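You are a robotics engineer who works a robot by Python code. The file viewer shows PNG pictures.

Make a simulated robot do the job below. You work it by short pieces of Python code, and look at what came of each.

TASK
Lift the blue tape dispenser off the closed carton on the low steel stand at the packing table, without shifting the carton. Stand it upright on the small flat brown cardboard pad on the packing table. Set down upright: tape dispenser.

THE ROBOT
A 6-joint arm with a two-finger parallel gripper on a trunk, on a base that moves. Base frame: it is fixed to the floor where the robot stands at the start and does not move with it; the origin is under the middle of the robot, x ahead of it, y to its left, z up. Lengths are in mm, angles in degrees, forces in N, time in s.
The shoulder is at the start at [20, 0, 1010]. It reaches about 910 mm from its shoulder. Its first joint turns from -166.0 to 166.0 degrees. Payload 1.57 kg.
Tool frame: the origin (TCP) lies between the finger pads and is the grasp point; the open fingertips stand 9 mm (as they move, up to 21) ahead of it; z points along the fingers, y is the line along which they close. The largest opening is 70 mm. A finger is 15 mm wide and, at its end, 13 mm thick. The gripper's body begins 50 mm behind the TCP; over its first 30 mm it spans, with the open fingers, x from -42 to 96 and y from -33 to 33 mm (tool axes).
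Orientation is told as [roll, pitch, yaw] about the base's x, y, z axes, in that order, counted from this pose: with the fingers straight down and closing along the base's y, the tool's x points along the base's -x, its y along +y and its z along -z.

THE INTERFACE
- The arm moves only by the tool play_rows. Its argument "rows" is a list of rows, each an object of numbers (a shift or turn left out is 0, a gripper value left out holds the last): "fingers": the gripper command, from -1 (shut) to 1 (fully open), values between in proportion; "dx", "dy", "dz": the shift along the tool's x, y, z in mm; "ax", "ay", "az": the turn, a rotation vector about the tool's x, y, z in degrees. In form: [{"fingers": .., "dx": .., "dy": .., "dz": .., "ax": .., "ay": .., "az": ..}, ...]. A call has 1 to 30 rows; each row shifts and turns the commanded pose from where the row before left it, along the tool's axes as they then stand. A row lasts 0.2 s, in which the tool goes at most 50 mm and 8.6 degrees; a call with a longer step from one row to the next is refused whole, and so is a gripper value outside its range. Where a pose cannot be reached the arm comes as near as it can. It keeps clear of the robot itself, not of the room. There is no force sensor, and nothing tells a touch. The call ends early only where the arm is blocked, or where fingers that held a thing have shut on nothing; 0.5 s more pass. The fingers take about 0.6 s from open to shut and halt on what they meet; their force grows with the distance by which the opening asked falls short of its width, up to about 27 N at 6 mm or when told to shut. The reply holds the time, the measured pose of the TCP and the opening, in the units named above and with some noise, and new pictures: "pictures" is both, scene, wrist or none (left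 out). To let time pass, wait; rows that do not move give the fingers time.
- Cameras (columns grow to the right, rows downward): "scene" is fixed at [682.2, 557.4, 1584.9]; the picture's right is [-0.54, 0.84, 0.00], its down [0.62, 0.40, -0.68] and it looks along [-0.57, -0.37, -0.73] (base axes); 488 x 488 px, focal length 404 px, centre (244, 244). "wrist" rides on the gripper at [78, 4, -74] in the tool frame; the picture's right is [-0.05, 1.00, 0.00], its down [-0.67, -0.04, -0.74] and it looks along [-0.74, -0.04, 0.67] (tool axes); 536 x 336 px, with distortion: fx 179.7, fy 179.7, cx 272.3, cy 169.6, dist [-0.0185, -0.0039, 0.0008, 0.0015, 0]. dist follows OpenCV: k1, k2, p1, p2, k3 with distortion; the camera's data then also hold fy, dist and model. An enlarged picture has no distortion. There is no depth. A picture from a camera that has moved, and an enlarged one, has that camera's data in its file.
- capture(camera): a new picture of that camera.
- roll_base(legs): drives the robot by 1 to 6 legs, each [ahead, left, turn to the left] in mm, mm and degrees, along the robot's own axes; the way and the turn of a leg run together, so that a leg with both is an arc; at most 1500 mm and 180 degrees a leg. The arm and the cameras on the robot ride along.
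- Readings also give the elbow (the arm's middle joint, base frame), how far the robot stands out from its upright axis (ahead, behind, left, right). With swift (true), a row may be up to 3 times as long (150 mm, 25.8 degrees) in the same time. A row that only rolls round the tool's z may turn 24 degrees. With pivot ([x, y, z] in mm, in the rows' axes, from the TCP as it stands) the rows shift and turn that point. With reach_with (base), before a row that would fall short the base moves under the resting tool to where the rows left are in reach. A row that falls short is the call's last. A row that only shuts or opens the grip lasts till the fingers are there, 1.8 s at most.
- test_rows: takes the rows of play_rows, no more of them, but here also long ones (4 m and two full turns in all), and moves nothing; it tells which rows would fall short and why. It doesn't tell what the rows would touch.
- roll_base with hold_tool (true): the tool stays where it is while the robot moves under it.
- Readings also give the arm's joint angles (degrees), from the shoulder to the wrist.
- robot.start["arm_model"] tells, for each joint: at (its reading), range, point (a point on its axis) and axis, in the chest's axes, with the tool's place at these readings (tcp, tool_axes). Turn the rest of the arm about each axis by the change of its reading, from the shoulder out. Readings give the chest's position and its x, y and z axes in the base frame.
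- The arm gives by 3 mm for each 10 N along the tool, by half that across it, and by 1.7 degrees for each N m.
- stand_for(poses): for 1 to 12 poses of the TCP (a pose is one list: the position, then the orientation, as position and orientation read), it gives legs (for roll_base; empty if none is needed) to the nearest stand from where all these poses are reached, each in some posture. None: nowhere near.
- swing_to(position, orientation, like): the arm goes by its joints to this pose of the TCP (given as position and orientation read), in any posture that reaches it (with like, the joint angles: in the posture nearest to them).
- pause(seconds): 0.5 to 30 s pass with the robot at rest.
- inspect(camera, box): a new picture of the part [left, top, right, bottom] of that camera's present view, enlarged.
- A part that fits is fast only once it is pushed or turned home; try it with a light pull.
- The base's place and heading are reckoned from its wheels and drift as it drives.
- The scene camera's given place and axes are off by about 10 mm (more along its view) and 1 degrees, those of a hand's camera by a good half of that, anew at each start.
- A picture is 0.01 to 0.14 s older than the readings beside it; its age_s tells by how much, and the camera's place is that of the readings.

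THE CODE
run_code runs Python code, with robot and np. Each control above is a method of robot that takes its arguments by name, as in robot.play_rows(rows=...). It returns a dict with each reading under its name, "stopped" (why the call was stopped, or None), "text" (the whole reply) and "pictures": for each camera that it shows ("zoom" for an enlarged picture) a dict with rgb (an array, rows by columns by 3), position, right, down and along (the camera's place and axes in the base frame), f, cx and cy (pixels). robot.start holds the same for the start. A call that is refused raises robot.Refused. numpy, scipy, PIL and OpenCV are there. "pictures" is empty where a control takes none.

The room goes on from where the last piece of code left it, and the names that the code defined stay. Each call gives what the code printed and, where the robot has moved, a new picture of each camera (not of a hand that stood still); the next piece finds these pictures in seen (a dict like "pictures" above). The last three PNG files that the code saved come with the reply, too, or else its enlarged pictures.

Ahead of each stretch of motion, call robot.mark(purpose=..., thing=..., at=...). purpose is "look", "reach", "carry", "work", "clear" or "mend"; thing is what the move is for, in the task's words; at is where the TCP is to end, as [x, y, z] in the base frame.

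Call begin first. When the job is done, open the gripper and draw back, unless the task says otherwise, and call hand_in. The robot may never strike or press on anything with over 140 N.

Request:
begin()

```text
The code runs in /workdir/runs/start0.
time_s: 0.0
position: [277.1, 321.5, 1015.2]
orientation: [-0.1, -0.1, 0.1]
gripper_width: 69.5
joint angles: [-51.3, 7.6, 0.0, 114.3, 0.0, 58.1, 51.3]
elbow: [74.7, 64.2, 1363.7]
robot x, y, heading: [-2.8, -4.8, 0.4]
stands out: [334.0, 326.0, 380.0, 285.0]
chest position: [1.1, 1.4, 1009.0]
chest axes: [[1.0, 0.0, -0.0006], [0.0, 1.0, -0.0018], [0.0006, 0.0018, 1.0]]
at 0 s; pictures: scene, wrist
```

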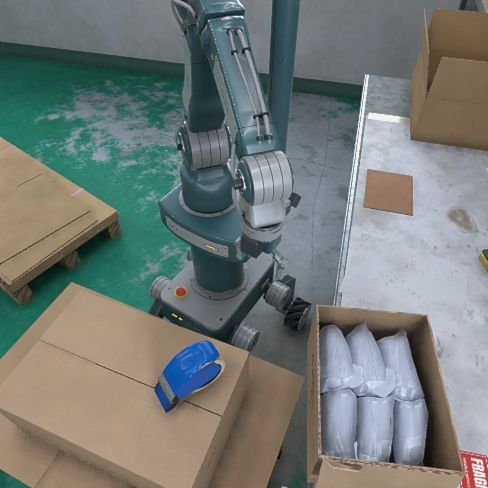

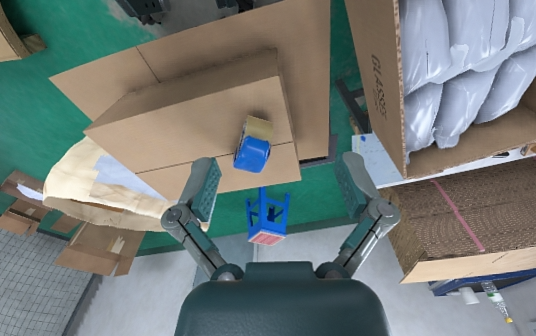

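```python
s=robot.start
for k,v in s.items():
    if k!='pictures': print(k, v)
for c,p in s['pictures'].items():
    print(c,{k:v for k,v in p.items() if k!='rgb'})
z1=robot.inspect(camera='scene', box=[135,320,245,430])
z2=robot.inspect(camera='wrist', box=[215,100,295,185])
z3=robot.inspect(camera='scene', box=[335,140,445,250])
print(z1['text'])
print({k:v for k,v in z2['pictures']['zoom'].items() if k!='rgb'})
```

```text
stopped None
text time_s: 0.0
position: [277.1, 321.5, 1015.2]
orientation: [-0.1, -0.1, 0.1]
gripper_width: 69.5
joint angles: [-51.3, 7.6, 0.0, 114.3, 0.0, 58.1, 51.3]
elbow: [74.7, 64.2, 1363.7]
robot x, y, heading: [-2.8, -4.8, 0.4]
stands out: [334.0, 326.0, 380.0, 285.0]
chest position: [1.1, 1.4, 1009.0]
chest axes: [[1.0, 0.0, -0.0006], [0.0, 1.0, -0.0018], [0.0006, 0.0018, 1.0]]
time_s 0.0
position [277.1, 321.5, 1015.2]
orientation [-0.1, -0.1, 0.1]
gripper_width 69.5
joint angles [-51.3, 7.6, 0.0, 114.3, 0.0, 58.1, 51.3]
elbow [74.7, 64.2, 1363.7]
robot x, y, heading [-2.8, -4.8, 0.4]
stands out [334.0, 326.0, 380.0, 285.0]
chest position [1.1, 1.4, 1009.0]
chest axes [[1.0, 0.0, -0.0006], [0.0, 1.0, -0.0018], [0.0006, 0.0018, 1.0]]
arm_model {'at': [-51.3, 7.61, 0.0, 114.25, 0.03, 58.09, 51.28], 'range': [[-164.0, 164.0], [-84.0, 118.0], [0.0, 0.0], [2.0, 147.0], [-164.0, 164.0], [-115.0, 115.0], [-172.0, 172.0]], 'point': [[19.5, -1.5, -166.4], [19.4, -1.8, 1.1], [28.3, 9.2, 108.8], [72.7, 64.4, 355.2], [146.1, 156.0, 327.3], [275.4, 317.5, 199.2], [275.4, 317.7, 129.2]], 'axis': [[0.0006, 0.0018, -1.0], [-0.7804, 0.6253, 0.0006], [0.0, 0.0, 0.0], [-0.7804, 0.6253, 0.0006], [0.5314, 0.6637, -0.5264], [-0.7802, 0.6255, 0.001], [0.0008, 0.0026, -1.0]], 'slides': [False, False, False, False, False, False, False], 'tcp': [275.5, 318.0, 8.1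], 'tool_axes': [[-1.0, -0.0001, -0.0008], [-0.0001, 1.0, 0.0026], [0.0008, 0.0026, -1.0]]}
scene {'position': array([ 682.2,  557.4, 1584.9]), 'right': array([-0.5445,  0.8388,  0.    ]), 'down': array([ 0.6165,  0.4002, -0.6781]), 'along': array([-0.5687, -0.3692, -0.735 ]), 'f': 404.5, 'cx': 244.0, 'cy': 244.0, 'age_s': 0.1}
wrist {'position': array([ 198.8,  326. , 1088.1]), 'right': array([ 0.0537,  0.9986, -0.0015]), 'down': array([ 0.6663, -0.0347,  0.7448]), 'along': array([ 0.7437, -0.0409, -0.6672]), 'f': 179.7, 'cx': 272.3, 'cy': 169.6, 'fy': 179.7, 'dist': array([-0.0185, -0.0039,  0.0008,  0.0015,  0.    ]), 'model': 'radial', 'age_s': 0.028}
4.44 times; it has an f, cx and cy of its own
{'position': array([ 198.8,  326. , 1088.1]), 'right': array([ 0.0537,  0.9986, -0.0015]), 'down': array([ 0.6663, -0.0347,  0.7448]), 'along': array([ 0.7437, -0.0409, -0.6672]), 'f': 696.8, 'cx': 335.7, 'cy': 271.9, 'age_s': 0.028}
at 0 s; pictures: 002_zoom.png, 003_zoom.png, 004_zoom.png
```

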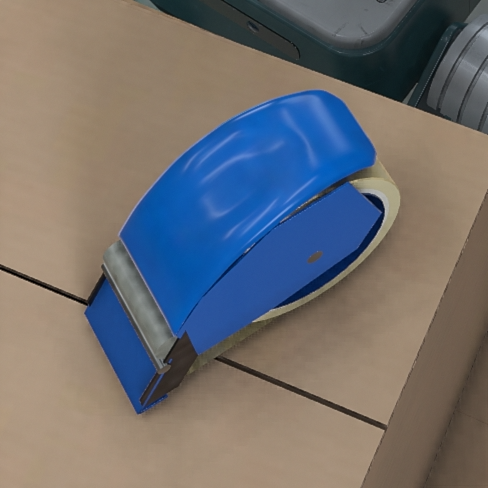

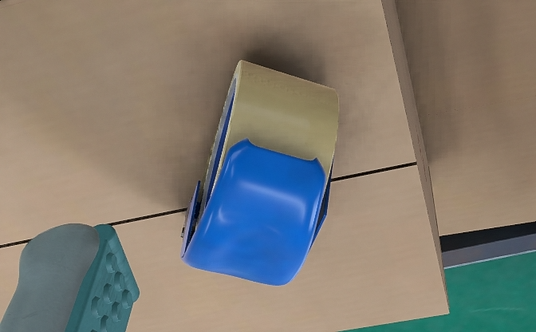

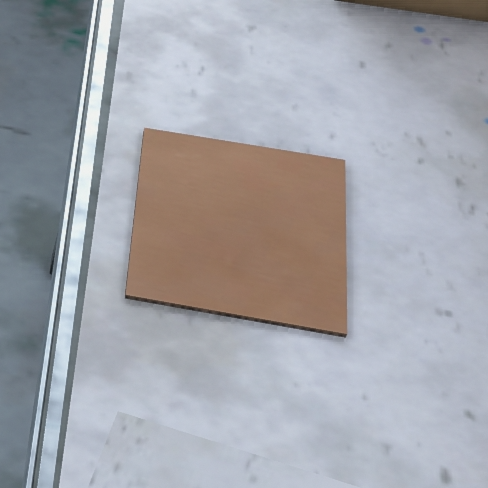

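```python
import cv2
from PIL import Image
def ray(p,u,v):
    if 'dist' in p and p.get('dist') is not None:
        K=np.array([[p['f'],0,p['cx']],[0,p.get('fy',p['f']),p['cy']],[0,0,1]])
        x,y=cv2.undistortPoints(np.array([[[u,v]]],float),K,np.array(p['dist']))[0,0]
    else:
        x,y=(u-p['cx'])/p['f'],(v-p['cy'])/p['f']
    d=np.array(p['along'])+x*np.array(p['right'])+y*np.array(p['down'])
    return np.array(p['position'],float),d/np.linalg.norm(d)
def tri(*rays):
    A=np.zeros((3,3));b=np.zeros(3)
    for o,d in rays:
        M=np.eye(3)-np.outer(d,d);A+=M;b+=M@o
    X=np.linalg.solve(A,b)
    return X.round(1),[round(float(np.linalg.norm(np.cross(X-o,d))),1) for o,d in rays]
def onz(p,u,v,z):
    o,d=ray(p,u,v);return (o+d*(z-o[2])/d[2]).round(1)
def proj(p,X):
    d=np.array(X,float)-p['position'];c=np.array([d@p['right'],d@p['down'],d@p['along']])
    if 'dist' in p and p.get('dist') is not None:
        K=np.array([[p['f'],0,p['cx']],[0,p.get('fy',p['f']),p['cy']],[0,0,1]])
        return cv2.projectPoints(c[None],np.zeros(3),np.zeros(3),K,np.array(p['dist']))[0][0,0]
    return np.array([p['cx']+p['f']*c[0]/c[2],p['cy']+p['f']*c[1]/c[2]])
def save(p,name,k=2):
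    im=Image.fromarray(p['rgb']);im.resize((im.width*k,im.height*k),Image.LANCZOS).save(name)
S0=s['pictures']['scene'];W0=s['pictures']['wrist']
Zs=z1['pictures']['zoom'];Zw=z2['pictures']['zoom'];Zp=z3['pictures']['zoom']
save(S0,'s0.png');save(W0,'w0.png')
print(tri(ray(Zs,386,428),ray(Zw,416,163)))
print(tri(ray(S0,248,352),ray(W0,278,75)))
print(tri(ray(S0,80,287),ray(W0,84,132)))
```

```text
(array([462.2, 360.5, 767.3]), [2.0, 2.0])
(array([317. , 329.6, 767.2]), [1.0, 1.0])
(array([ 402.8, -103.1,  776.8]), [5.8, 5.8])
at 0 s; pictures: s0.png, w0.png
```

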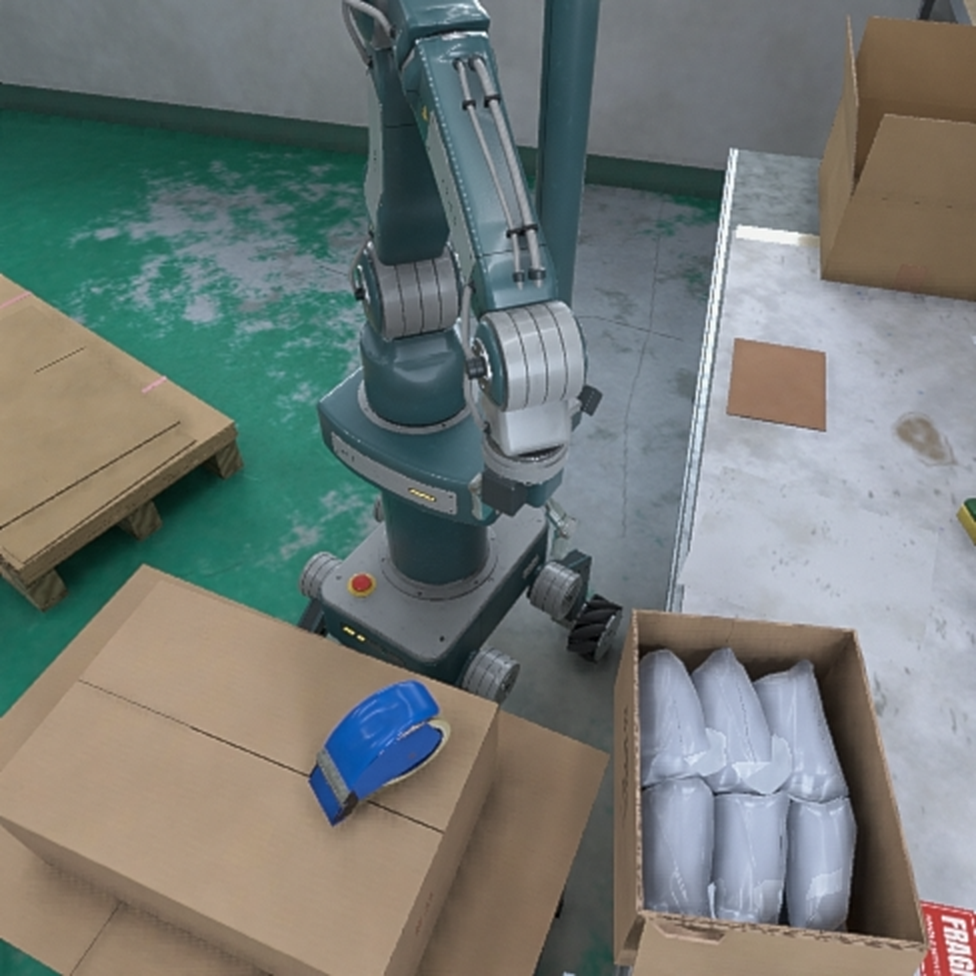

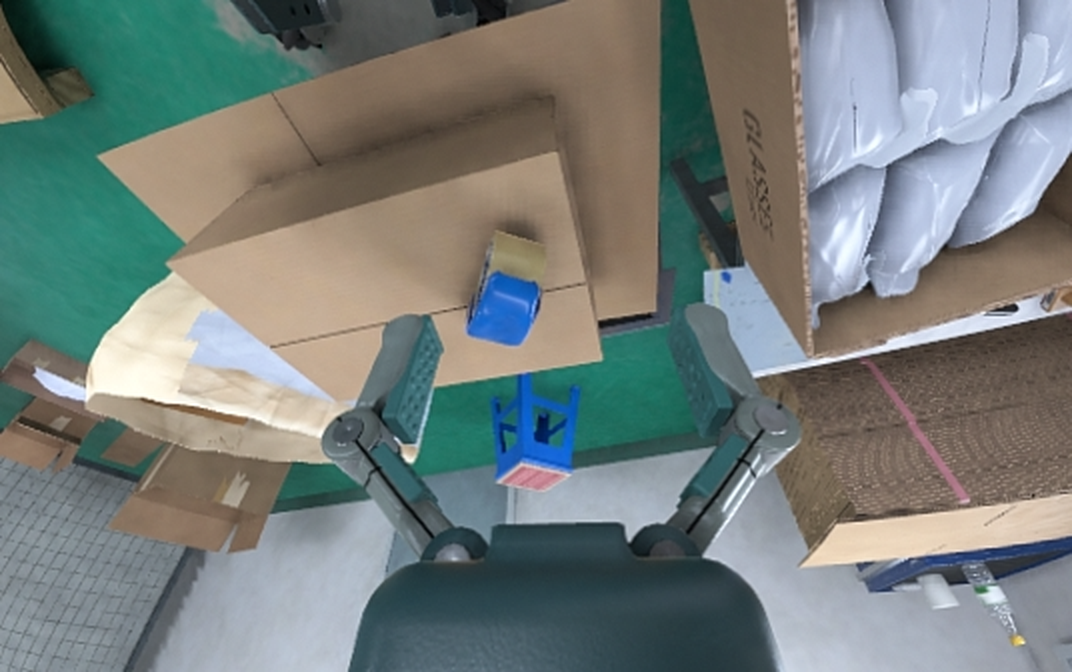

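```python
print('hood rear +y',tri(ray(Zs,377,159),ray(Zw,317,158)))
print('hood rear -y',tri(ray(Zs,336,98),ray(Zw,247,139)))
print('front base +y',onz(Zs,139,414,767), 'front base -y', onz(Zs,85,313,767))
for z in (767,780,790,800,810):
    print(z,onz(Zs,139,414,z), onz(Zs,85,313,z))
za=robot.inspect(camera='scene', box=[150,335,232,417])
zb=robot.inspect(camera='wrist', box=[208,112,298,178])
zc=robot.inspect(camera='wrist', box=[330,100,450,200])
Za=za['pictures']['zoom'];Zb=zb['pictures']['zoom'];Zc=zc['pictures']['zoom']
```

```text
hood rear +y (array([390.4, 309.1, 848.5]), [2.0, 2.0])
hood rear -y (array([377. , 279. , 851.6]), [0.2, 0.2])
front base +y [516.8 266.2 767. ] front base -y [495.1 215.  767. ]
767 [516.8 266.2 767. ] [495.1 215.  767. ]
780 [519.4 270.8 780. ] [498.1 220.5 780. ]
790 [521.4 274.4 790. ] [500.3 224.7 790. ]
800 [523.5 278.  800. ] [502.6 228.8 800. ]
810 [525.5 281.5 810. ] [504.9 233.  810. ]
at 0 s; pictures: 005_zoom.png, 006_zoom.png, 007_zoom.png
```

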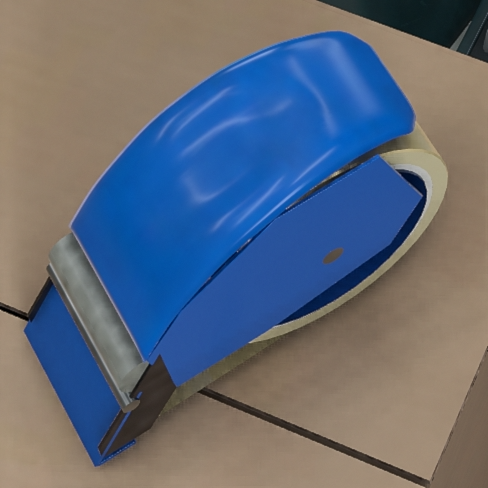

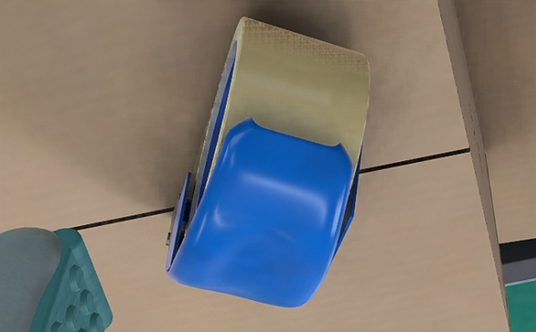

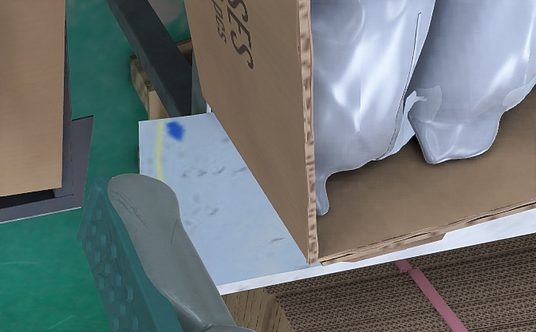

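```python
yaw=np.radians(-23.3)
a=np.array([np.cos(yaw),np.sin(yaw),0]);l=np.array([-np.sin(yaw),np.cos(yaw),0])
F=np.array([516.8,266.2,767.])
def onplane(p,u,v,P,n):
    o,d=ray(p,u,v);return o+d*((P-o)@n)/(d@n)
def loc(X): 
    d=np.array(X)-F;return np.array([d@a,d@l,d[2]]).round(1)
for nm,uv in dict(hub=(333,256),pl1=(379,156),pl2=(422,196),pl3=(398,234),pl4=(176,386),hoodfront=(147,362),blade=(128,404),hoodmid=(280,210),hoodrear=(414,128),rollrear=(447,180),rollbot=(330,315)).items():
    X=onplane(Za,*uv,F,l);print(nm,X.round(1),loc(X))
print(loc([390.4,309.1,848.5]),loc([377,279,851.6]))
print('open carton corner',tri(ray(S0,320,456),ray(Zc,313,263)))
zd=robot.inspect(camera='scene', box=[270,400,358,488])
ze=robot.inspect(camera='scene', box=[290,220,400,330])
zf=robot.inspect(camera='scene', box=[338,20,488,170])
Zd=zd['pictures']['zoom'];Ze=ze['pictures']['zoom'];Zf=zf['pictures']['zoom']
```

```text
hub [430.2 303.5 812.6] [-94.3  -0.   45.6]
pl1 [410.9 311.8 861.2] [-115.3    0.    94.2]
pl2 [398.  317.4 816.4] [-129.4    0.    49.4]
pl3 [407.5 313.3 799.7] [-119.     0.    32.7]
pl4 [487.  279.  789.2] [-32.4  -0.   22.2]
hoodfront [493.2 276.4 818.2] [-25.7   0.   51.2]
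blade [502.2 272.5 797.5] [-15.9   0.   30.5]
hoodmid [444.1 297.5 864.7] [-79.2   0.   97.7]
hoodrear [398.5 317.1 865.7] [-128.8    0.    98.7]
rollrear [388.8 321.3 816.9] [-139.4    0.    49.9]
rollbot [434.3 301.7 771.1] [-89.8   0.    4.1]
[-133.1  -10.6   81.5] [-133.5  -43.5   84.6]
open carton corner (array([461.1, 553.9, 886.3]), [2.9, 2.9])
at 0 s; pictures: 008_zoom.png, 009_zoom.png, 010_zoom.png
```

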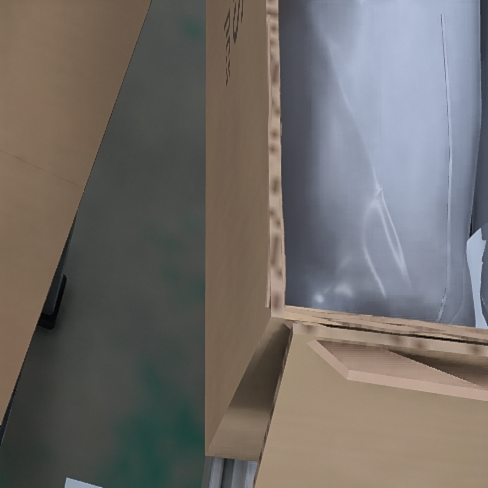

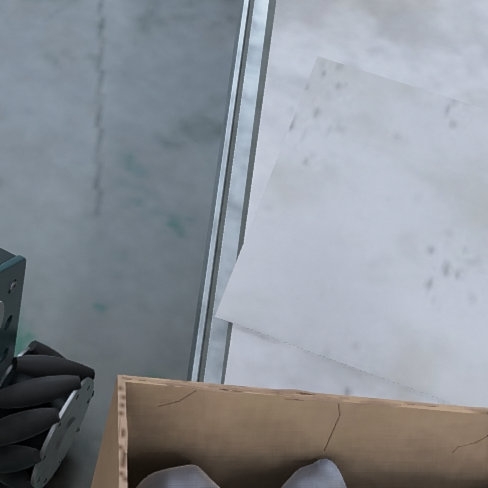

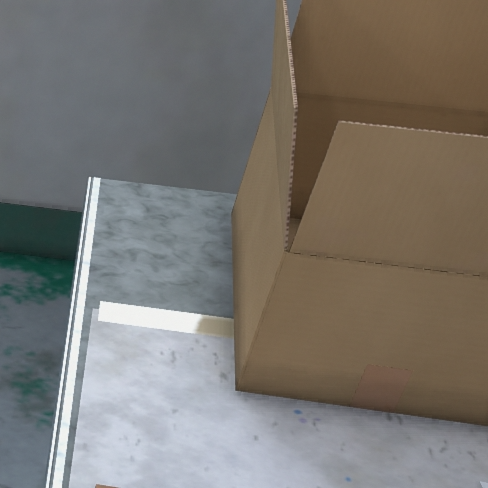

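```python
print('rim corner',tri(ray(Zd,274,316),ray(Zc,310,263)))
print('bottom corner',tri(ray(Zd,205,456),ray(Zc,212,112)))
print('floor sheet corner',tri(ray(Zd,66,478),ray(Zc,139,121)))
print('rim rear',onz(Ze,118,376,886), onz(S0,428,315,886))
zg=robot.inspect(camera='wrist', box=[300,0,450,150]);Zg=zg['pictures']['zoom']
for z in (650,680,700,720,750):
    c=[onz(Zp,*uv,z) for uv in [(144,128),(345,160),(347,333),(125,295)]]
    print(z,np.mean(c,0),[round(np.linalg.norm(c[i]-c[i-1]),1) for i in range(4)], onz(Ze,190,378,z), onz(Zf,89,177,z))
```

```text
rim corner (array([462.5, 553.7, 885. ]), [2.9, 2.9])
bottom corner (array([467.2, 553.9, 741.3]), [1.6, 1.6])
floor sheet corner (array([492.4, 516.7, 715.9]), [2.2, 2.2])
rim rear [202.9 425.  886. ] [102.7 625.  886. ]
650 [-541.9    381.575  650.   ] [np.float64(220.6), np.float64(165.5), np.float64(219.3), np.float64(165.6)] [ 18.1 418.5 650. ] [-1372.5   -34.5   650. ]
680 [-502.6   387.25  680.  ] [np.float64(213.4), np.float64(160.2), np.float64(212.2), np.float64(160.3)] [ 39.4 423.  680. ] [-1306.6   -15.5   680. ]
700 [-476.45   390.975  700.   ] [np.float64(208.8), np.float64(156.7), np.float64(207.6), np.float64(156.8)] [ 53.6 425.9 700. ] [-1262.6    -2.8   700. ]
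720 [-450.25  394.75  720.  ] [np.float64(204.1), np.float64(153.0), np.float64(202.9), np.float64(153.2)] [ 67.8 428.9 720. ] [-1218.6     9.9   720. ]
750 [-410.95   400.375  750.   ] [np.float64(197.0), np.float64(147.8), np.float64(195.7), np.float64(147.8)] [ 89.1 433.4 750. ] [-1152.7    28.8   750. ]
at 0 s; pictures: 011_zoom.png
```

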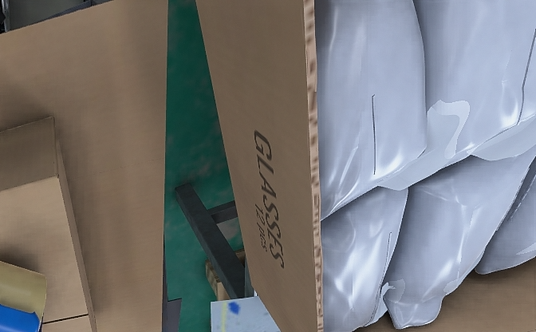

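```python
from scipy.spatial.transform import Rotation as Rot, Slerp
R0=np.diag([-1.,1,-1])
def Rof(o): return Rot.from_euler('xyz',o,degrees=True).as_matrix()@R0
def rows_from(p,R,poses,fingers=None):
    rows=[];p=np.array(p,float)
    for i,(q,Q) in enumerate(poses):
        d=R.T@(np.array(q)-p);w=Rot.from_matrix(R.T@Q).as_rotvec(degrees=True)
        r=dict(dx=d[0],dy=d[1],dz=d[2],ax=w[0],ay=w[1],az=w[2])
        r={k:round(float(v),3) for k,v in r.items()}
        if fingers is not None: r['fingers']=float(fingers[i] if hasattr(fingers,'__len__') else fingers)
        rows.append(r);p=np.array(q,float);R=Q
    return rows
def ease(n):
    t=np.arange(1,n+1)/n;return t*t*(3-2*t)
def line(p,o,q,o2,n):
    p,q,o,o2=[np.array(x,float) for x in (p,q,o,o2)]
    return [(p+(q-p)*t,Rof(o+(o2-o)*t)) for t in ease(n)]
G=F-85*a-27.5*l
print(G)
pre=[G[0],G[1],925]
rows=rows_from(s['position'],Rof(s['orientation']),line(s['position'],s['orientation'],pre,[0,0,-23.3],8))
print(robot.test_rows(rows=rows)['text'])
way=[(pre,Rof([0,0,-23.3])),([G[0],G[1],852],Rof([0,0,-23.3])),([G[0],G[1],1000],Rof([0,0,-23.3])),([200,300,1030],Rof([0,0,-10])),([0,350,1030],Rof([0,0,0])),([-200,380,1000],Rof([0,0,10])),([-440,395,900],Rof([0,0,20])),([-440,395,815],Rof([0,0,20]))]
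print(robot.test_rows(rows=rows_from(s['position'],Rof(s['orientation']),way))['text'])
zh=robot.inspect(camera='scene', box=[130,0,400,270])
```

```text
[427.85455627 274.56409223 767.        ]
every row is in reach
would fall short: row 6, 7, 8 (row 6: the arm would meet the robot's body; short by 203.0 mm and 10.0 degrees; no clear posture reaches the last pose from here; it does with the base 71.0 mm ahead and 71.0 to the left; it does with the tool turned by [14.0, 5.0, 0.0] degrees about the base axes; with reach_with the robot looks for a place from which the rows are in reach)
at 0 s; pictures: scene, wrist, 014_zoom.png
```

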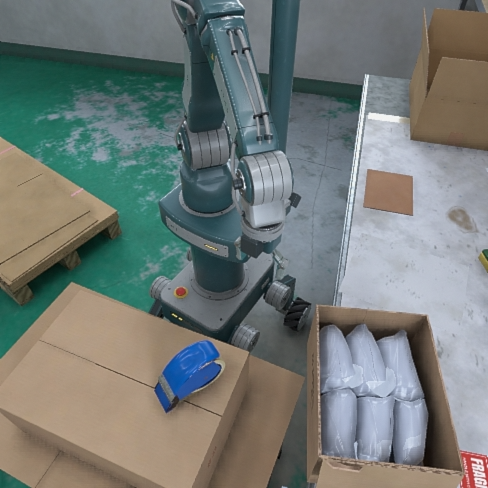

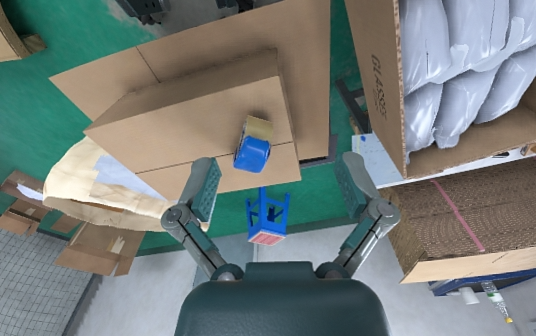

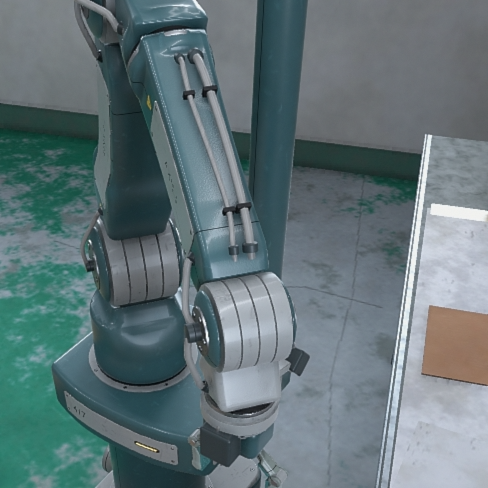

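```python
print(robot.stand_for(poses=[[-435,397,900,0,0,20],[-435,397,815,0,0,20]])['text'])
for r in (450,520,600):
  for dy in (-56,-80):
    way=[]
    azs=list(range(55,135,5))
    for az in azs:
        way.append(([20+r*np.cos(np.radians(az)),r*np.sin(np.radians(az)),900],Rof([0,0,az+dy])))
    print(r,dy,robot.test_rows(rows=rows_from(s['position'],Rof(s['orientation']),way))['text'][:170])
for nm,uv in dict(wall1=(300,92),wall2=(150,75),wall3=(358,99),pallet=(118,238),pallet2=(25,305),wheelRL=(297,330),wheelRLtop=(296,300)).items():
    print(nm,onz(S0,*uv,0))
print('sheet corner',tri(ray(S0,72,283),ray(W0,49,78)))
for z in (500,550,600,650): print(z,onz(S0,304,377,z),onz(W0,330,0,z),onz(W0,49,78,z))
print('carton bottom',onplane(W0,277,48,np.array([317,329.6,767]),np.array([1,0,0])))
for z in (700,800,900,1000,1100,1200): print(z,onz(S0,277,150,z))
```

```text
legs: [[-75.0, 0.0, 0.0], [0.0, 0.0, -15.0]]
450 -56 would fall short: row 9, 10, 11, 12, 13, 14, 15, 16 (row 9: the arm would meet the robot's body; short by 33.0 mm and 4.0 degrees; no clear posture reaches the last pose 
450 -80 would fall short: row 9, 10, 11, 12, 13, 14, 15, 16 (row 9: the arm would meet the robot's body; short by 33.0 mm and 4.0 degrees; no clear posture reaches the last pose 
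520 -56 would fall short: row 9, 10, 11, 12, 13, 14, 15, 16 (row 9: the arm would meet the robot's body; short by 25.0 mm and 3.0 degrees; no clear posture reaches the last pose 
520 -80 would fall short: row 9, 10, 11, 12, 13, 14, 15, 16 (row 9: the arm would meet the robot's body; short by 25.0 mm and 3.0 degrees; no clear posture reaches the last pose 
600 -56 would fall short: row 10, 11, 12, 13, 14, 15, 16 (row 10: the arm would meet the robot's body; short by 50.0 mm and 4.0 degrees; no clear posture reaches the last pose fr
600 -80 would fall short: row 10, 11, 12, 13, 14, 15, 16 (row 10: the arm would meet the robot's body; short by 50.0 mm and 4.0 degrees; no clear posture reaches the last pose fr
wall1 [-2208.3  -774.2    -0. ]
wall2 [-1773.1 -2008.7     0. ]
wall3 [-2356.5  -332.7     0. ]
pallet [-210.3 -834.     0. ]
pallet2 [ 339.7 -886.9    0. ]
wheelRL [-235.3  243.3    0. ]
wheelRLtop [-375.9  163.6    0. ]
sheet corner (array([ 340.5, -288.3,  599.5]), [0.4, 0.4])
500 [176.2 429.2 500. ] [248.1 461.4 500. ] [ 369.4 -412.8  500. ]
550 [199.6 435.1 550. ] [243.9 449.9 550. ] [ 354.9 -349.9  550. ]
600 [222.9 441.  600. ] [239.7 438.4 600. ] [ 340.4 -287.1  600. ]
650 [246.2 446.9 650. ] [235.5 426.8 650. ] [ 325.9 -224.3  650. ]
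carton bottom [317.         329.48742965 607.00184844]
700 [-477.   -46.1  700. ]
800 [-346.    22.1  800. ]
900 [-215.    90.3  900. ]
1000 [ -84.   158.5 1000. ]
1100 [  47.   226.7 1100. ]
1200 [ 178.   294.9 1200. ]
at 0 s; pictures: scene, wrist
```

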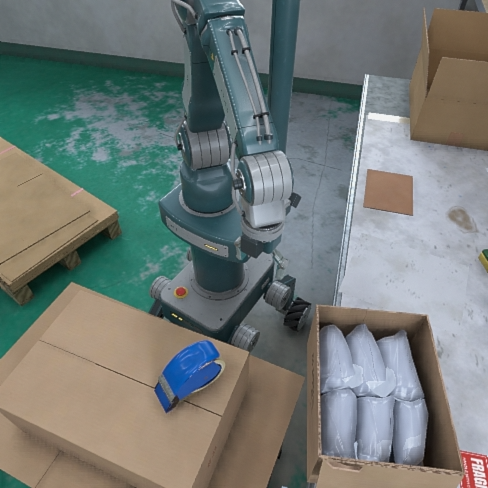

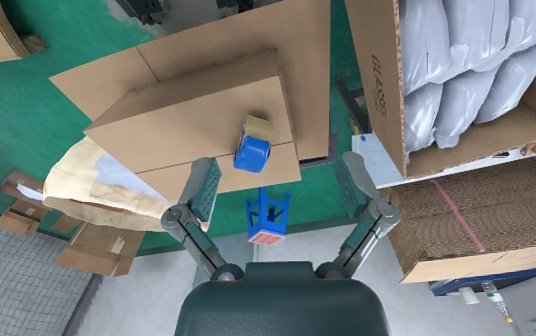

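```python
robot.mark(purpose='reach',thing='blue tape dispenser',at=[float(G[0]),float(G[1]),852.])
rows=rows_from(s['position'],Rof(s['orientation']),line(s['position'],s['orientation'],pre,[0,0,-23.3],8),fingers=1)
r1=robot.play_rows(rows=rows,pictures='both');print(r1['text'])
W1=r1['pictures']['wrist'];S1=r1['pictures']['scene']
Z1w=robot.inspect(camera='wrist',box=[152,60,392,240])['pictures']['zoom']
Z1s=robot.inspect(camera='scene',box=[130,285,270,425])['pictures']['zoom']
```

```text
time_s: 2.8
position: [427.1, 274.4, 926.3]
orientation: [-0.2, 0.1, -23.3]
gripper_width: 69.5
joint angles: [-33.8, 25.6, 0.0, 104.4, 0.1, 50.2, 57.1]
elbow: [178.8, 102.5, 1319.5]
joints allow a turn about the tool's z of: [110.0, -230.0]
robot x, y, heading: [-2.8, -4.8, 0.4]
stands out: [487.0, 326.0, 343.0, 285.0]
chest position: [0.7, 1.6, 1009.0]
chest axes: [[1.0, 0.0, -0.0011], [0.0, 1.0, -0.0018], [0.0011, 0.0018, 1.0]]
at 3 s; pictures: scene, wrist, 025_zoom.png, 026_zoom.png
```

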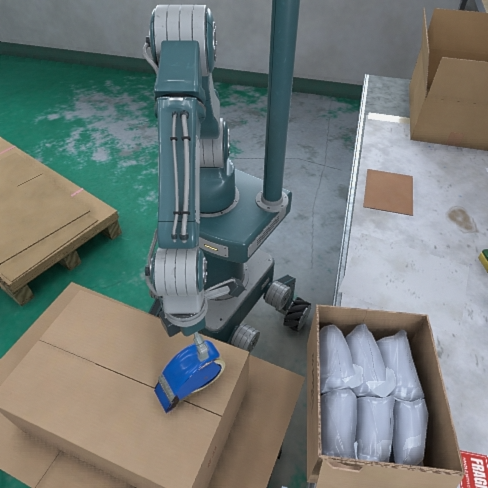

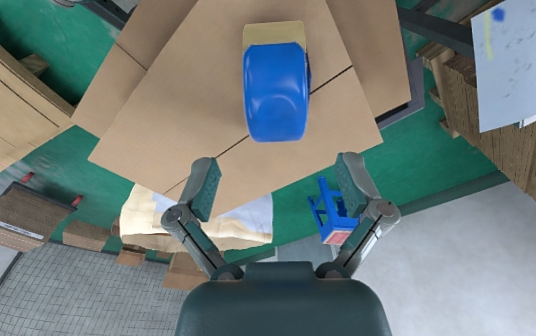

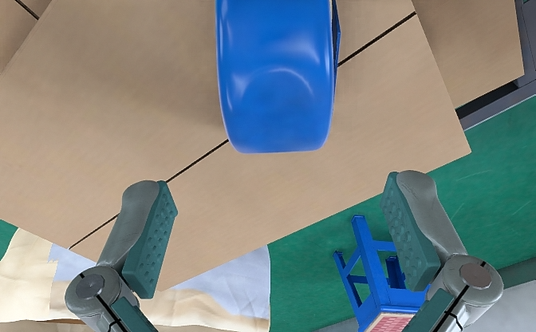

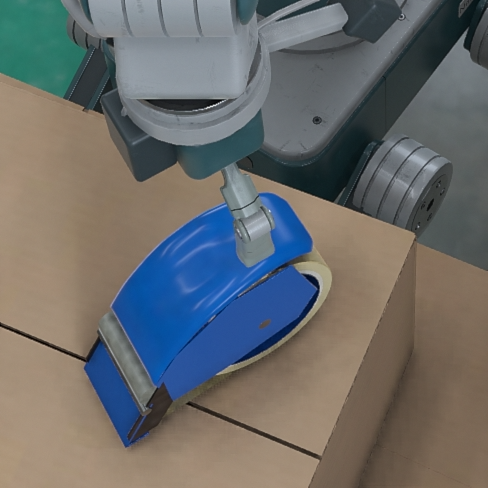

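```python
Z2w=robot.inspect(camera='wrist',box=[166,10,386,150])['pictures']['zoom']
Z2s=robot.inspect(camera='scene',box=[225,150,345,340])['pictures']['zoom']
P1=np.array(r1['position']);R1=Rof(r1['orientation'])
def tool(X,P=P1,R=R1): return (R.T@(np.array(X)-P)).round(1)
# fingertips as seen, on the plane tool x = 0
for uv in [(176,210),(383,198),(165,183),(392,173),(153,297),(420,290)]:
    print(uv,tool(onplane(Z1w,*uv,P1,R1[:,0])),tool(onplane(Z1w,*uv,P1+7.5*R1[:,0],R1[:,0])),tool(onplane(Z1w,*uv,P1-7.5*R1[:,0],R1[:,0])))
print('seam end',tri(ray(Z1w,415,13),ray(Zw,416,163)),tri(ray(Z1w,415,13),ray(Zw,416,163),ray(Zs,386,428)))
print('corner',tri(ray(Z1w,471,152),ray(Zw,448,314)))
```

```text
(176, 210) [ -0.  -29.8  -5.8] [  7.5 -26.5 -12.4] [ -7.5 -33.1   0.8]
(383, 198) [-0.  36.5 -3.8] [  7.5  33.4 -10.6] [-7.5 39.6  3. ]
(165, 183) [  0.  -36.2   7. ] [  7.5 -32.3  -0.9] [ -7.5 -40.2  14.8]
(392, 173) [-0.  42.2  7.5] [ 7.5 38.5 -0.4] [-7.5 45.8 15.5]
(153, 297) [ -0.  -30.  -35.7] [  7.5 -26.7 -39.4] [ -7.5 -33.4 -32. ]
(420, 290) [ -0.   38.4 -35.6] [  7.5  35.2 -39.3] [ -7.5  41.7 -31.9]
seam end (array([466.5, 360. , 764. ]), [1.2, 1.2]) (array([463.2, 360.4, 768.2]), [1.8, 2.0, 2.5])
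corner (array([597.9, 385.8, 775.5]), [0.8, 0.8])
at 3 s; pictures: 028_zoom.png, 029_zoom.png
```

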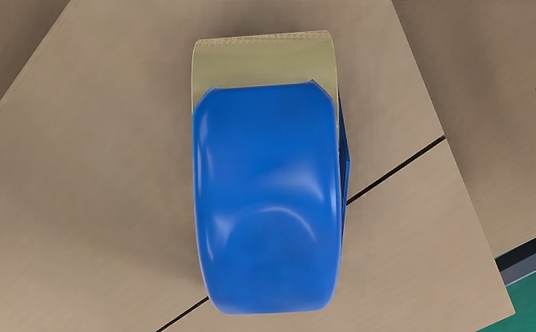

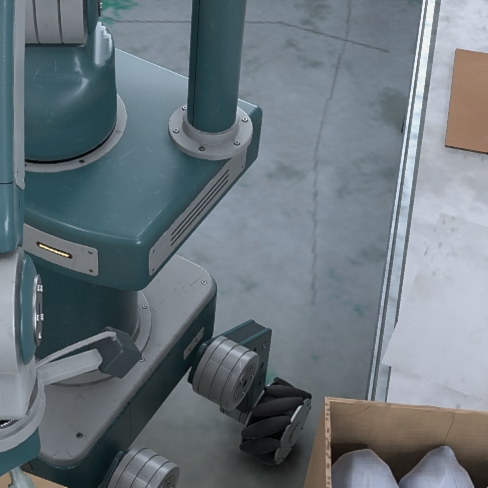

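```python
A=tri(ray(Z2w,313,80),ray(Zb,340,144));B=tri(ray(Z2w,211,89),ray(Zb,251,118))
print(A,tool(A[0]),B,tool(B[0]))
A3=tri(ray(Z2w,313,80),ray(Zb,340,144),ray(Za,410,108));print(A3)
for nm,uv,zs in [('hoodL rear',(193,115),(855,862,870)),('hoodR rear',(334,103),(855,862,870)),('hoodL mid',(195,215),(860,867,875)),('hoodR mid',(342,215),(860,867,875)),('hoodL front',(204,280),(840,850)),('hoodR front',(337,280),(840,850)),('plate',(350,160),(855,862)),('rollL',(192,55),(817,830)),('rollR',(333,45),(817,830))]:
    print(nm,[tool(onz(Z2w,*uv,z)) for z in zs])
# hood's top outline from the scene camera, on the far-side plane
for uv in [(72,228),(120,160),(180,100),(240,62),(300,38),(335,31)]:
    print(uv,loc(onplane(Za,*uv,F-50*l,l)))
```

```text
(array([394.2, 307.8, 845.4]), [1.3, 1.3]) [43.3 17.9 80.9] (array([382.5, 278.1, 843.9]), [0.8, 0.8]) [ 42.3 -14.   82.5]
(array([389.9, 308. , 853.4]), [2.8, 2.0, 1.2])
hoodL rear [array([ 38.6, -18.5,  71.4]), array([ 40.5, -17.4,  64.4]), array([ 42.6, -16.1,  56.4])]
hoodR rear [array([39.5, 24.9, 71.3]), array([41.4, 24. , 64.3]), array([43.4, 22.8, 56.3])]
hoodL mid [array([  9.1, -22.4,  66.4]), array([ 12.5, -21.1,  59.4]), array([ 16.3, -19.6,  51.4])]
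hoodR mid [array([ 6.3, 29.8, 66.2]), array([ 9.9, 28.5, 59.2]), array([13.9, 27. , 51.2])]
hoodL front [array([-32. , -27.6,  86.3]), array([-25.1, -25.6,  76.3])]
hoodR front [array([-35.1,  34. ,  86.1]), array([-28.1,  32.1,  76.1])]
plate [array([22.8, 31.5, 71.2]), array([25.5, 30.3, 64.2])]
rollL [array([ 47.1, -21.6, 109.5]), array([ 49.3, -19.8,  96.5])]
rollR [array([ 47.2,  28.5, 109.3]), array([49.4, 26.8, 96.3])]
(72, 228) [-24.9 -50.   60.2]
(120, 160) [-46.2 -50.   84.9]
(180, 100) [-70.2 -50.  100.2]
(240, 62) [-92.6 -50.  102.5]
(300, 38) [-114.6  -50.    96.3]
(335, 31) [-127.5  -50.    88.3]
at 3 s; pictures: none, as the robot has not moved
```

```python
grasp=np.array([G[0],G[1],849.])+0.5*l
rows=rows_from(r1['position'],Rof(r1['orientation']),line(r1['position'],r1['orientation'],grasp,[0,0,-23.3],6),fingers=1)
rows.append(dict(fingers=-1))
r2=robot.play_rows(rows=rows,pictures='both');print(r2['text'])
W2=r2['pictures']['wrist'];S2=r2['pictures']['scene']
Z3s=robot.inspect(camera='scene',box=[135,320,245,430])['pictures']['zoom']
```

```text
time_s: 5.3
position: [428.5, 274.6, 849.9]
orientation: [0.0, 0.0, -23.3]
gripper_width: 54.1
joint angles: [-33.9, 33.2, 0.0, 106.8, 0.2, 39.8, 57.0]
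elbow: [211.1, 131.3, 1292.6]
joints allow a turn about the tool's z of: [110.0, -230.0]
robot x, y, heading: [-2.8, -4.8, 0.4]
stands out: [488.0, 326.0, 344.0, 285.0]
chest position: [0.7, 1.6, 1009.0]
chest axes: [[1.0, 0.0, -0.0011], [0.0, 1.0, -0.0018], [0.0011, 0.0018, 1.0]]
at 5 s; pictures: scene, wrist, 031_zoom.png
```

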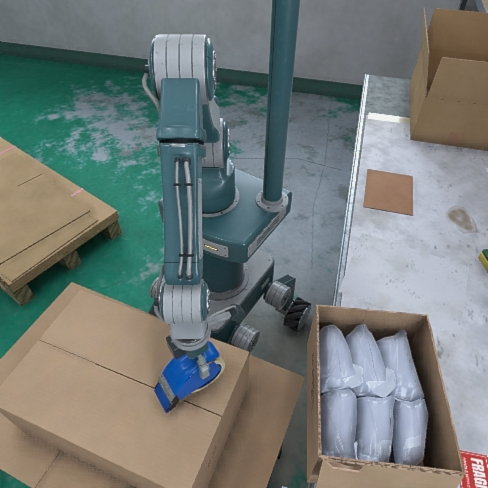

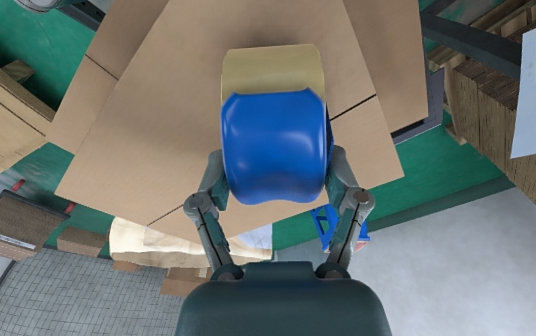

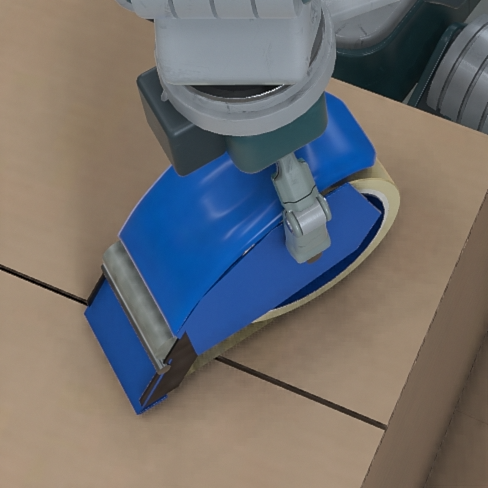

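```python
robot.mark(purpose='carry',thing='blue tape dispenser',at=[-435.,397.,820.])
up=grasp+np.array([0,0,110.])
rows=rows_from(grasp,Rof([0,0,-23.3]),line(grasp,[0,0,-23.3],up,[0,0,-23.3],7),fingers=-1)
r3=robot.play_rows(rows=rows,pictures='both');print(r3['text'])
W3=r3['pictures']['wrist'];S3=r3['pictures']['scene']
Z4s=robot.inspect(camera='scene',box=[115,285,245,415])['pictures']['zoom']
```

```text
time_s: 7.3
position: [428.0, 274.4, 958.1]
orientation: [0.0, 0.1, -23.3]
gripper_width: 53.5
joint angles: [-33.8, 22.9, 0.0, 102.7, 0.3, 54.3, 56.9]
elbow: [165.2, 98.8, 1326.4]
joints allow a turn about the tool's z of: [110.0, -230.0]
robot x, y, heading: [-2.8, -4.8, 0.4]
stands out: [486.0, 326.0, 344.0, 285.0]
chest position: [0.8, 1.7, 1009.0]
chest axes: [[1.0, 0.0, -0.0012], [0.0, 1.0, -0.0019], [0.0012, 0.0019, 1.0]]
at 7 s; pictures: scene, wrist, 034_zoom.png
```

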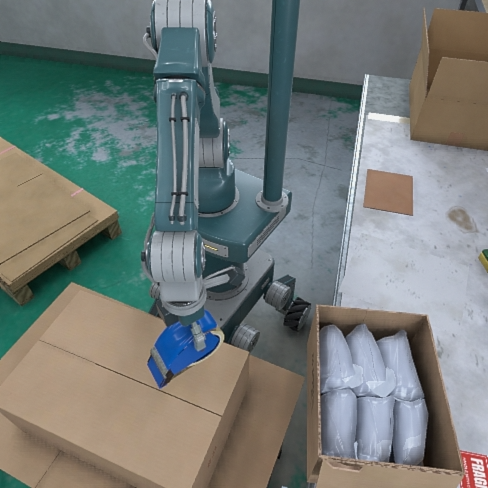

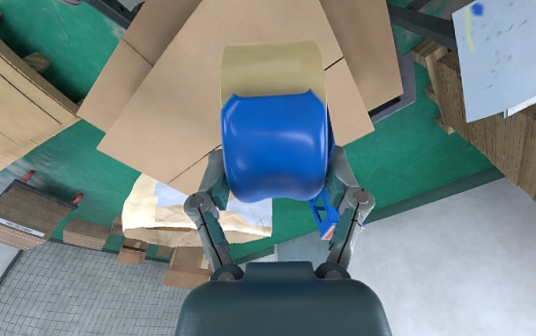

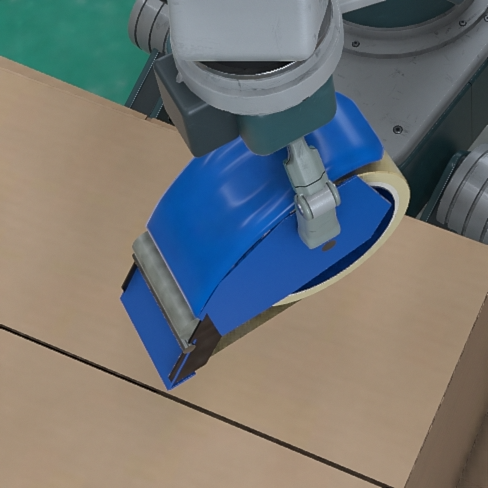

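```python
dz=np.array(r3['position'])-np.array(r2['position'])
for nm,u0,u1 in [('front',(139,414),(170,390)),('hub',(315,257),(329,246)),('pl2',(381,213),(392,205)),('pl1',(349,183),(359,177)),('tip',(300,263),(310,249))]:
    print(nm,loc(onplane(Z3s,*u0,F,l)),loc(onplane(Z4s,*u1,F+dz,l)-dz))
print(np.abs(S3['rgb'][420:480,0:300].astype(int)-S0['rgb'][420:480,0:300]).mean())
```

```text
front [-0.  0. -0.] [-4.9 -0.   1. ]
hub [-94.5   0.   45.9] [-96.1  -0.   47.5]
pl2 [-129.3    0.    49.2] [-131.5    0.    51.4]
pl1 [-115.3    0.    94.1] [-115.9   -0.    92.4]
tip [-87.    0.   48.9] [-86.5  -0.   54.7]
1.9096481481481482
at 7 s; pictures: none, as the robot has not moved
```

```python
r4=robot.roll_base(legs=[[-449,-91,17.7]]);print(r4['text'])
S4=r4['pictures']['scene']
c4=robot.capture(camera='wrist');W4=c4['pictures']['wrist']
save(W4,'w4.png');save(S4,'s4.png')
```

```text
time_s: 10.2
position: [-109.5, 232.2, 956.5]
orientation: [0.1, 0.2, -5.4]
gripper_width: 53.5
joint angles: [-33.8, 23.0, 0.0, 102.6, 0.2, 54.3, 57.0]
elbow: [-306.5, -16.5, 1330.4]
robot x, y, heading: [-430.9, -164.6, 17.6]
stands out: [487.0, 345.0, 343.0, 292.0]
chest position: [-431.6, -158.6, 1009.7]
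chest axes: [[0.9515, 0.3076, -0.0012], [-0.3076, 0.9515, -0.0017], [0.0006, 0.002, 1.0]]
at 10 s; pictures: scene, wrist, w4.png, s4.png
```

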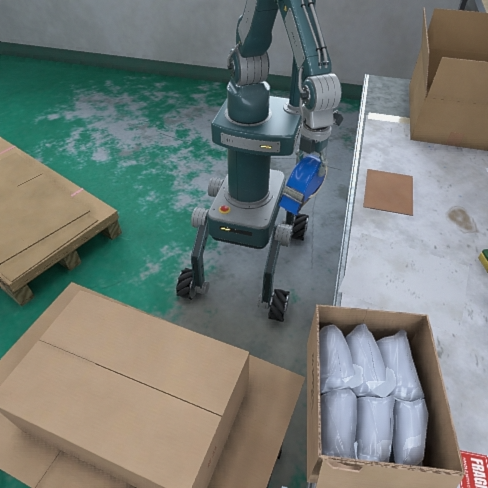

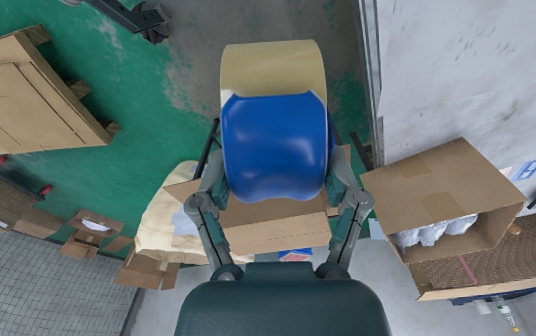

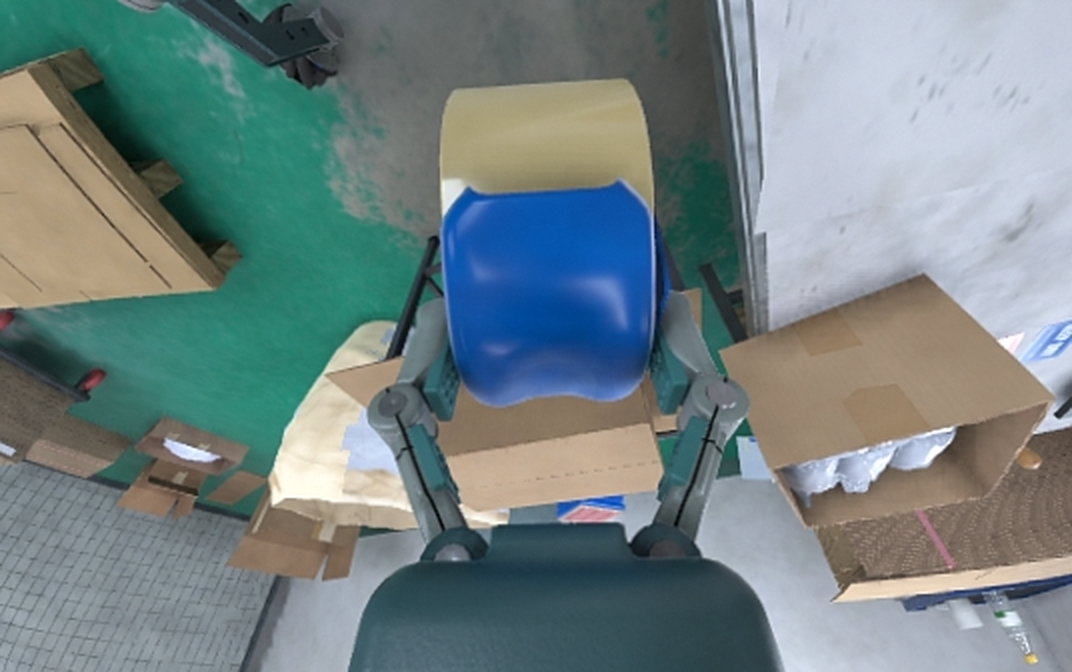

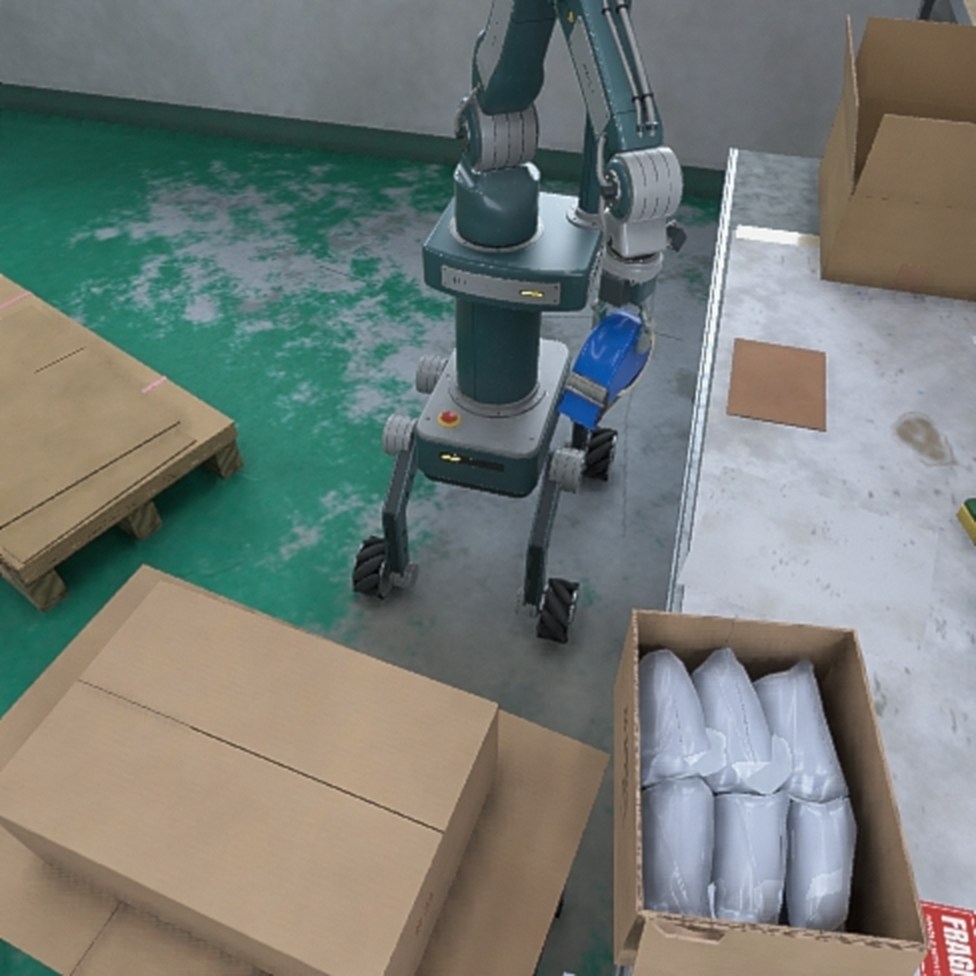

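```python
Z5w=robot.inspect(camera='wrist',box=[336,0,536,150])['pictures']['zoom']
Z5s=robot.inspect(camera='scene',box=[330,215,430,315])['pictures']['zoom']
Z5t=robot.inspect(camera='scene',box=[260,125,350,215])['pictures']['zoom']
print('paper corner',tri(ray(W4,757/2,232/2),ray(Ze,216,318)))
print('rim corner L',tri(ray(W4,776/2,468/2),ray(Ze,118,376)))
print('rim corner R',tri(ray(W4,1053/2,399/2),ray(S0,428,315)))
print('carton corner',tri(ray(W4,649/2,423/2),ray(S0,249,352)))
```

```text
paper corner (array([ 25.9, 421.4, 724.2]), [3.9, 3.9])
rim corner L (array([202.6, 424.4, 885.1]), [0.5, 0.5])
rim corner R (array([106.4, 621.5, 884.3]), [5.2, 5.2])
carton corner (array([314.4, 328.9, 763.8]), [2.6, 2.6])
at 10 s; pictures: 039_zoom.png, 040_zoom.png, 041_zoom.png
```

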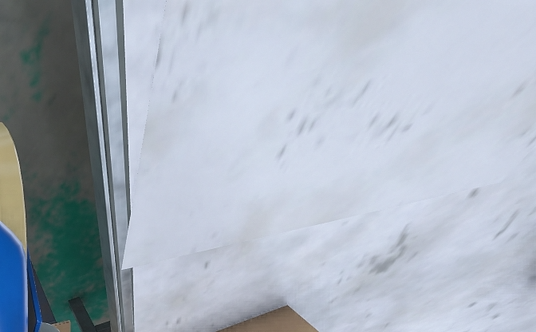

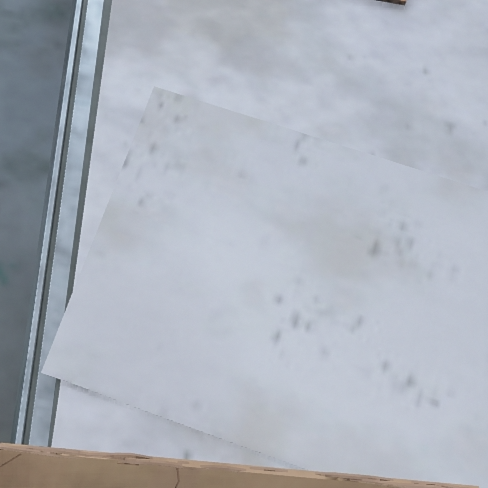

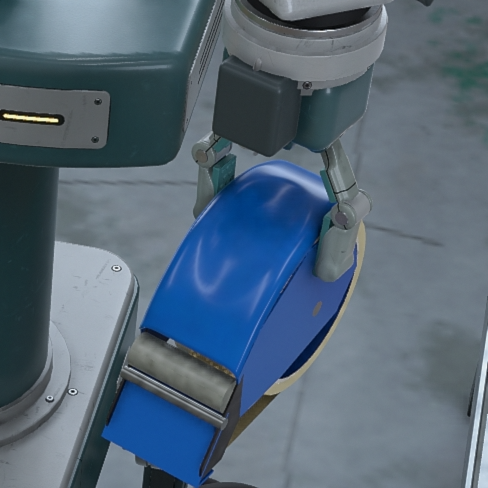

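```python
marks=[((281,152),(276,337)),((302,125),(296,320)),((291,116),(279,299)),((406,129),(434,402)),((393,121),(410,381)),((374,120),(385,366)),((364,87),(358,322)),((122,269),(42,373))]
for w,sx in marks: print(tri(ray(Z5w,*w),ray(Z5s,*sx)))
P4=np.array(c4['position']) if 'position' in c4 else np.array(r4['position']);o4=c4.get('orientation',r4['orientation']);R4=Rof(o4)
print(P4,o4)
for nm,Z,P,R in [('grasp',Z3s,r2['position'],Rof(r2['orientation'])),('lift',Z4s,r3['position'],Rof(r3['orientation'])),('now',Z5t,P4,R4)]:
    print(nm,proj(Z,np.array(P)+R@np.array([0,38,15])))
for z in (725,730,735):
    c=np.array([onz(Zp,*uv,z) for uv in [(144,128),(345,160),(347,333),(125,295)]]);d=c[3]-c[0]+c[2]-c[1]
    print(c.mean(0),np.degrees(np.arctan2(d[1],d[0])))
```

```text
(array([-64.6, 517.4, 723.5]), [5.0, 5.0])
(array([-81.9, 522.6, 722.9]), [5.1, 5.1])
(array([-89.8, 509.7, 724.1]), [5.3, 5.3])
(array([-67.7, 602.5, 723.8]), [5.0, 5.0])
(array([-74.7, 587.9, 723.6]), [4.7, 4.7])
(array([-77.5, 573.6, 723.3]), [4.8, 4.8])
(array([-100.1,  551.9,  721.8]), [4.8, 4.8])
(array([ 26.6, 420.3, 725.2]), [4.8, 4.8])
[-109.5  232.2  956.5] [0.1, 0.2, -5.4]
grasp [303.85634691 267.21277438]
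lift [315.16136262 255.27166415]
now [314.9174669 293.6264842]
[-443.725  395.675  725.   ] 17.56608319077704
[-437.125  396.625  730.   ] 17.552020386891424
[-430.6   397.55  735.  ] 17.55577552521653
at 10 s; pictures: none, as the robot has not moved
```

```python
above=np.array([-448.,385.,860.]);oP=[0,-2.5,17.6]
rows=rows_from(P4,R4,line(P4,o4,above,oP,16),fingers=-1)
t=robot.test_rows(rows=rows+[dict(dz=55)])['text'];print(t)
if t.startswith('every row'):
    robot.mark(purpose='carry',thing='blue tape dispenser',at=[-448.,385.,812.])
    r5=robot.play_rows(rows=rows,pictures='both');print(r5['text'])
    W5=r5['pictures']['wrist'];S5=r5['pictures']['scene']
    Z6w=robot.inspect(camera='wrist',box=[126,0,426,190])['pictures']['zoom']
    Z6s=robot.inspect(camera='scene',box=[340,125,440,225])['pictures']['zoom']
```

```text
every row is in reach
time_s: 14.3
position: [-446.4, 383.4, 860.2]
orientation: [-0.1, -2.9, 17.7]
gripper_width: 53.5
joint angles: [-76.7, 37.5, 0.0, 96.3, -3.8, 45.7, 79.6]
elbow: [-432.4, 93.9, 1276.7]
joints allow a turn about the tool's z of: [90.0, -250.0]
robot x, y, heading: [-431.0, -164.7, 17.6]
stands out: [357.0, 346.0, 577.0, 292.0]
chest position: [-433.0, -158.1, 1009.2]
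chest axes: [[0.9516, 0.3074, -0.0005], [-0.3074, 0.9516, -0.0031], [-0.0005, 0.0031, 1.0]]
at 14 s; pictures: scene, wrist, 044_zoom.png, 045_zoom.png
```

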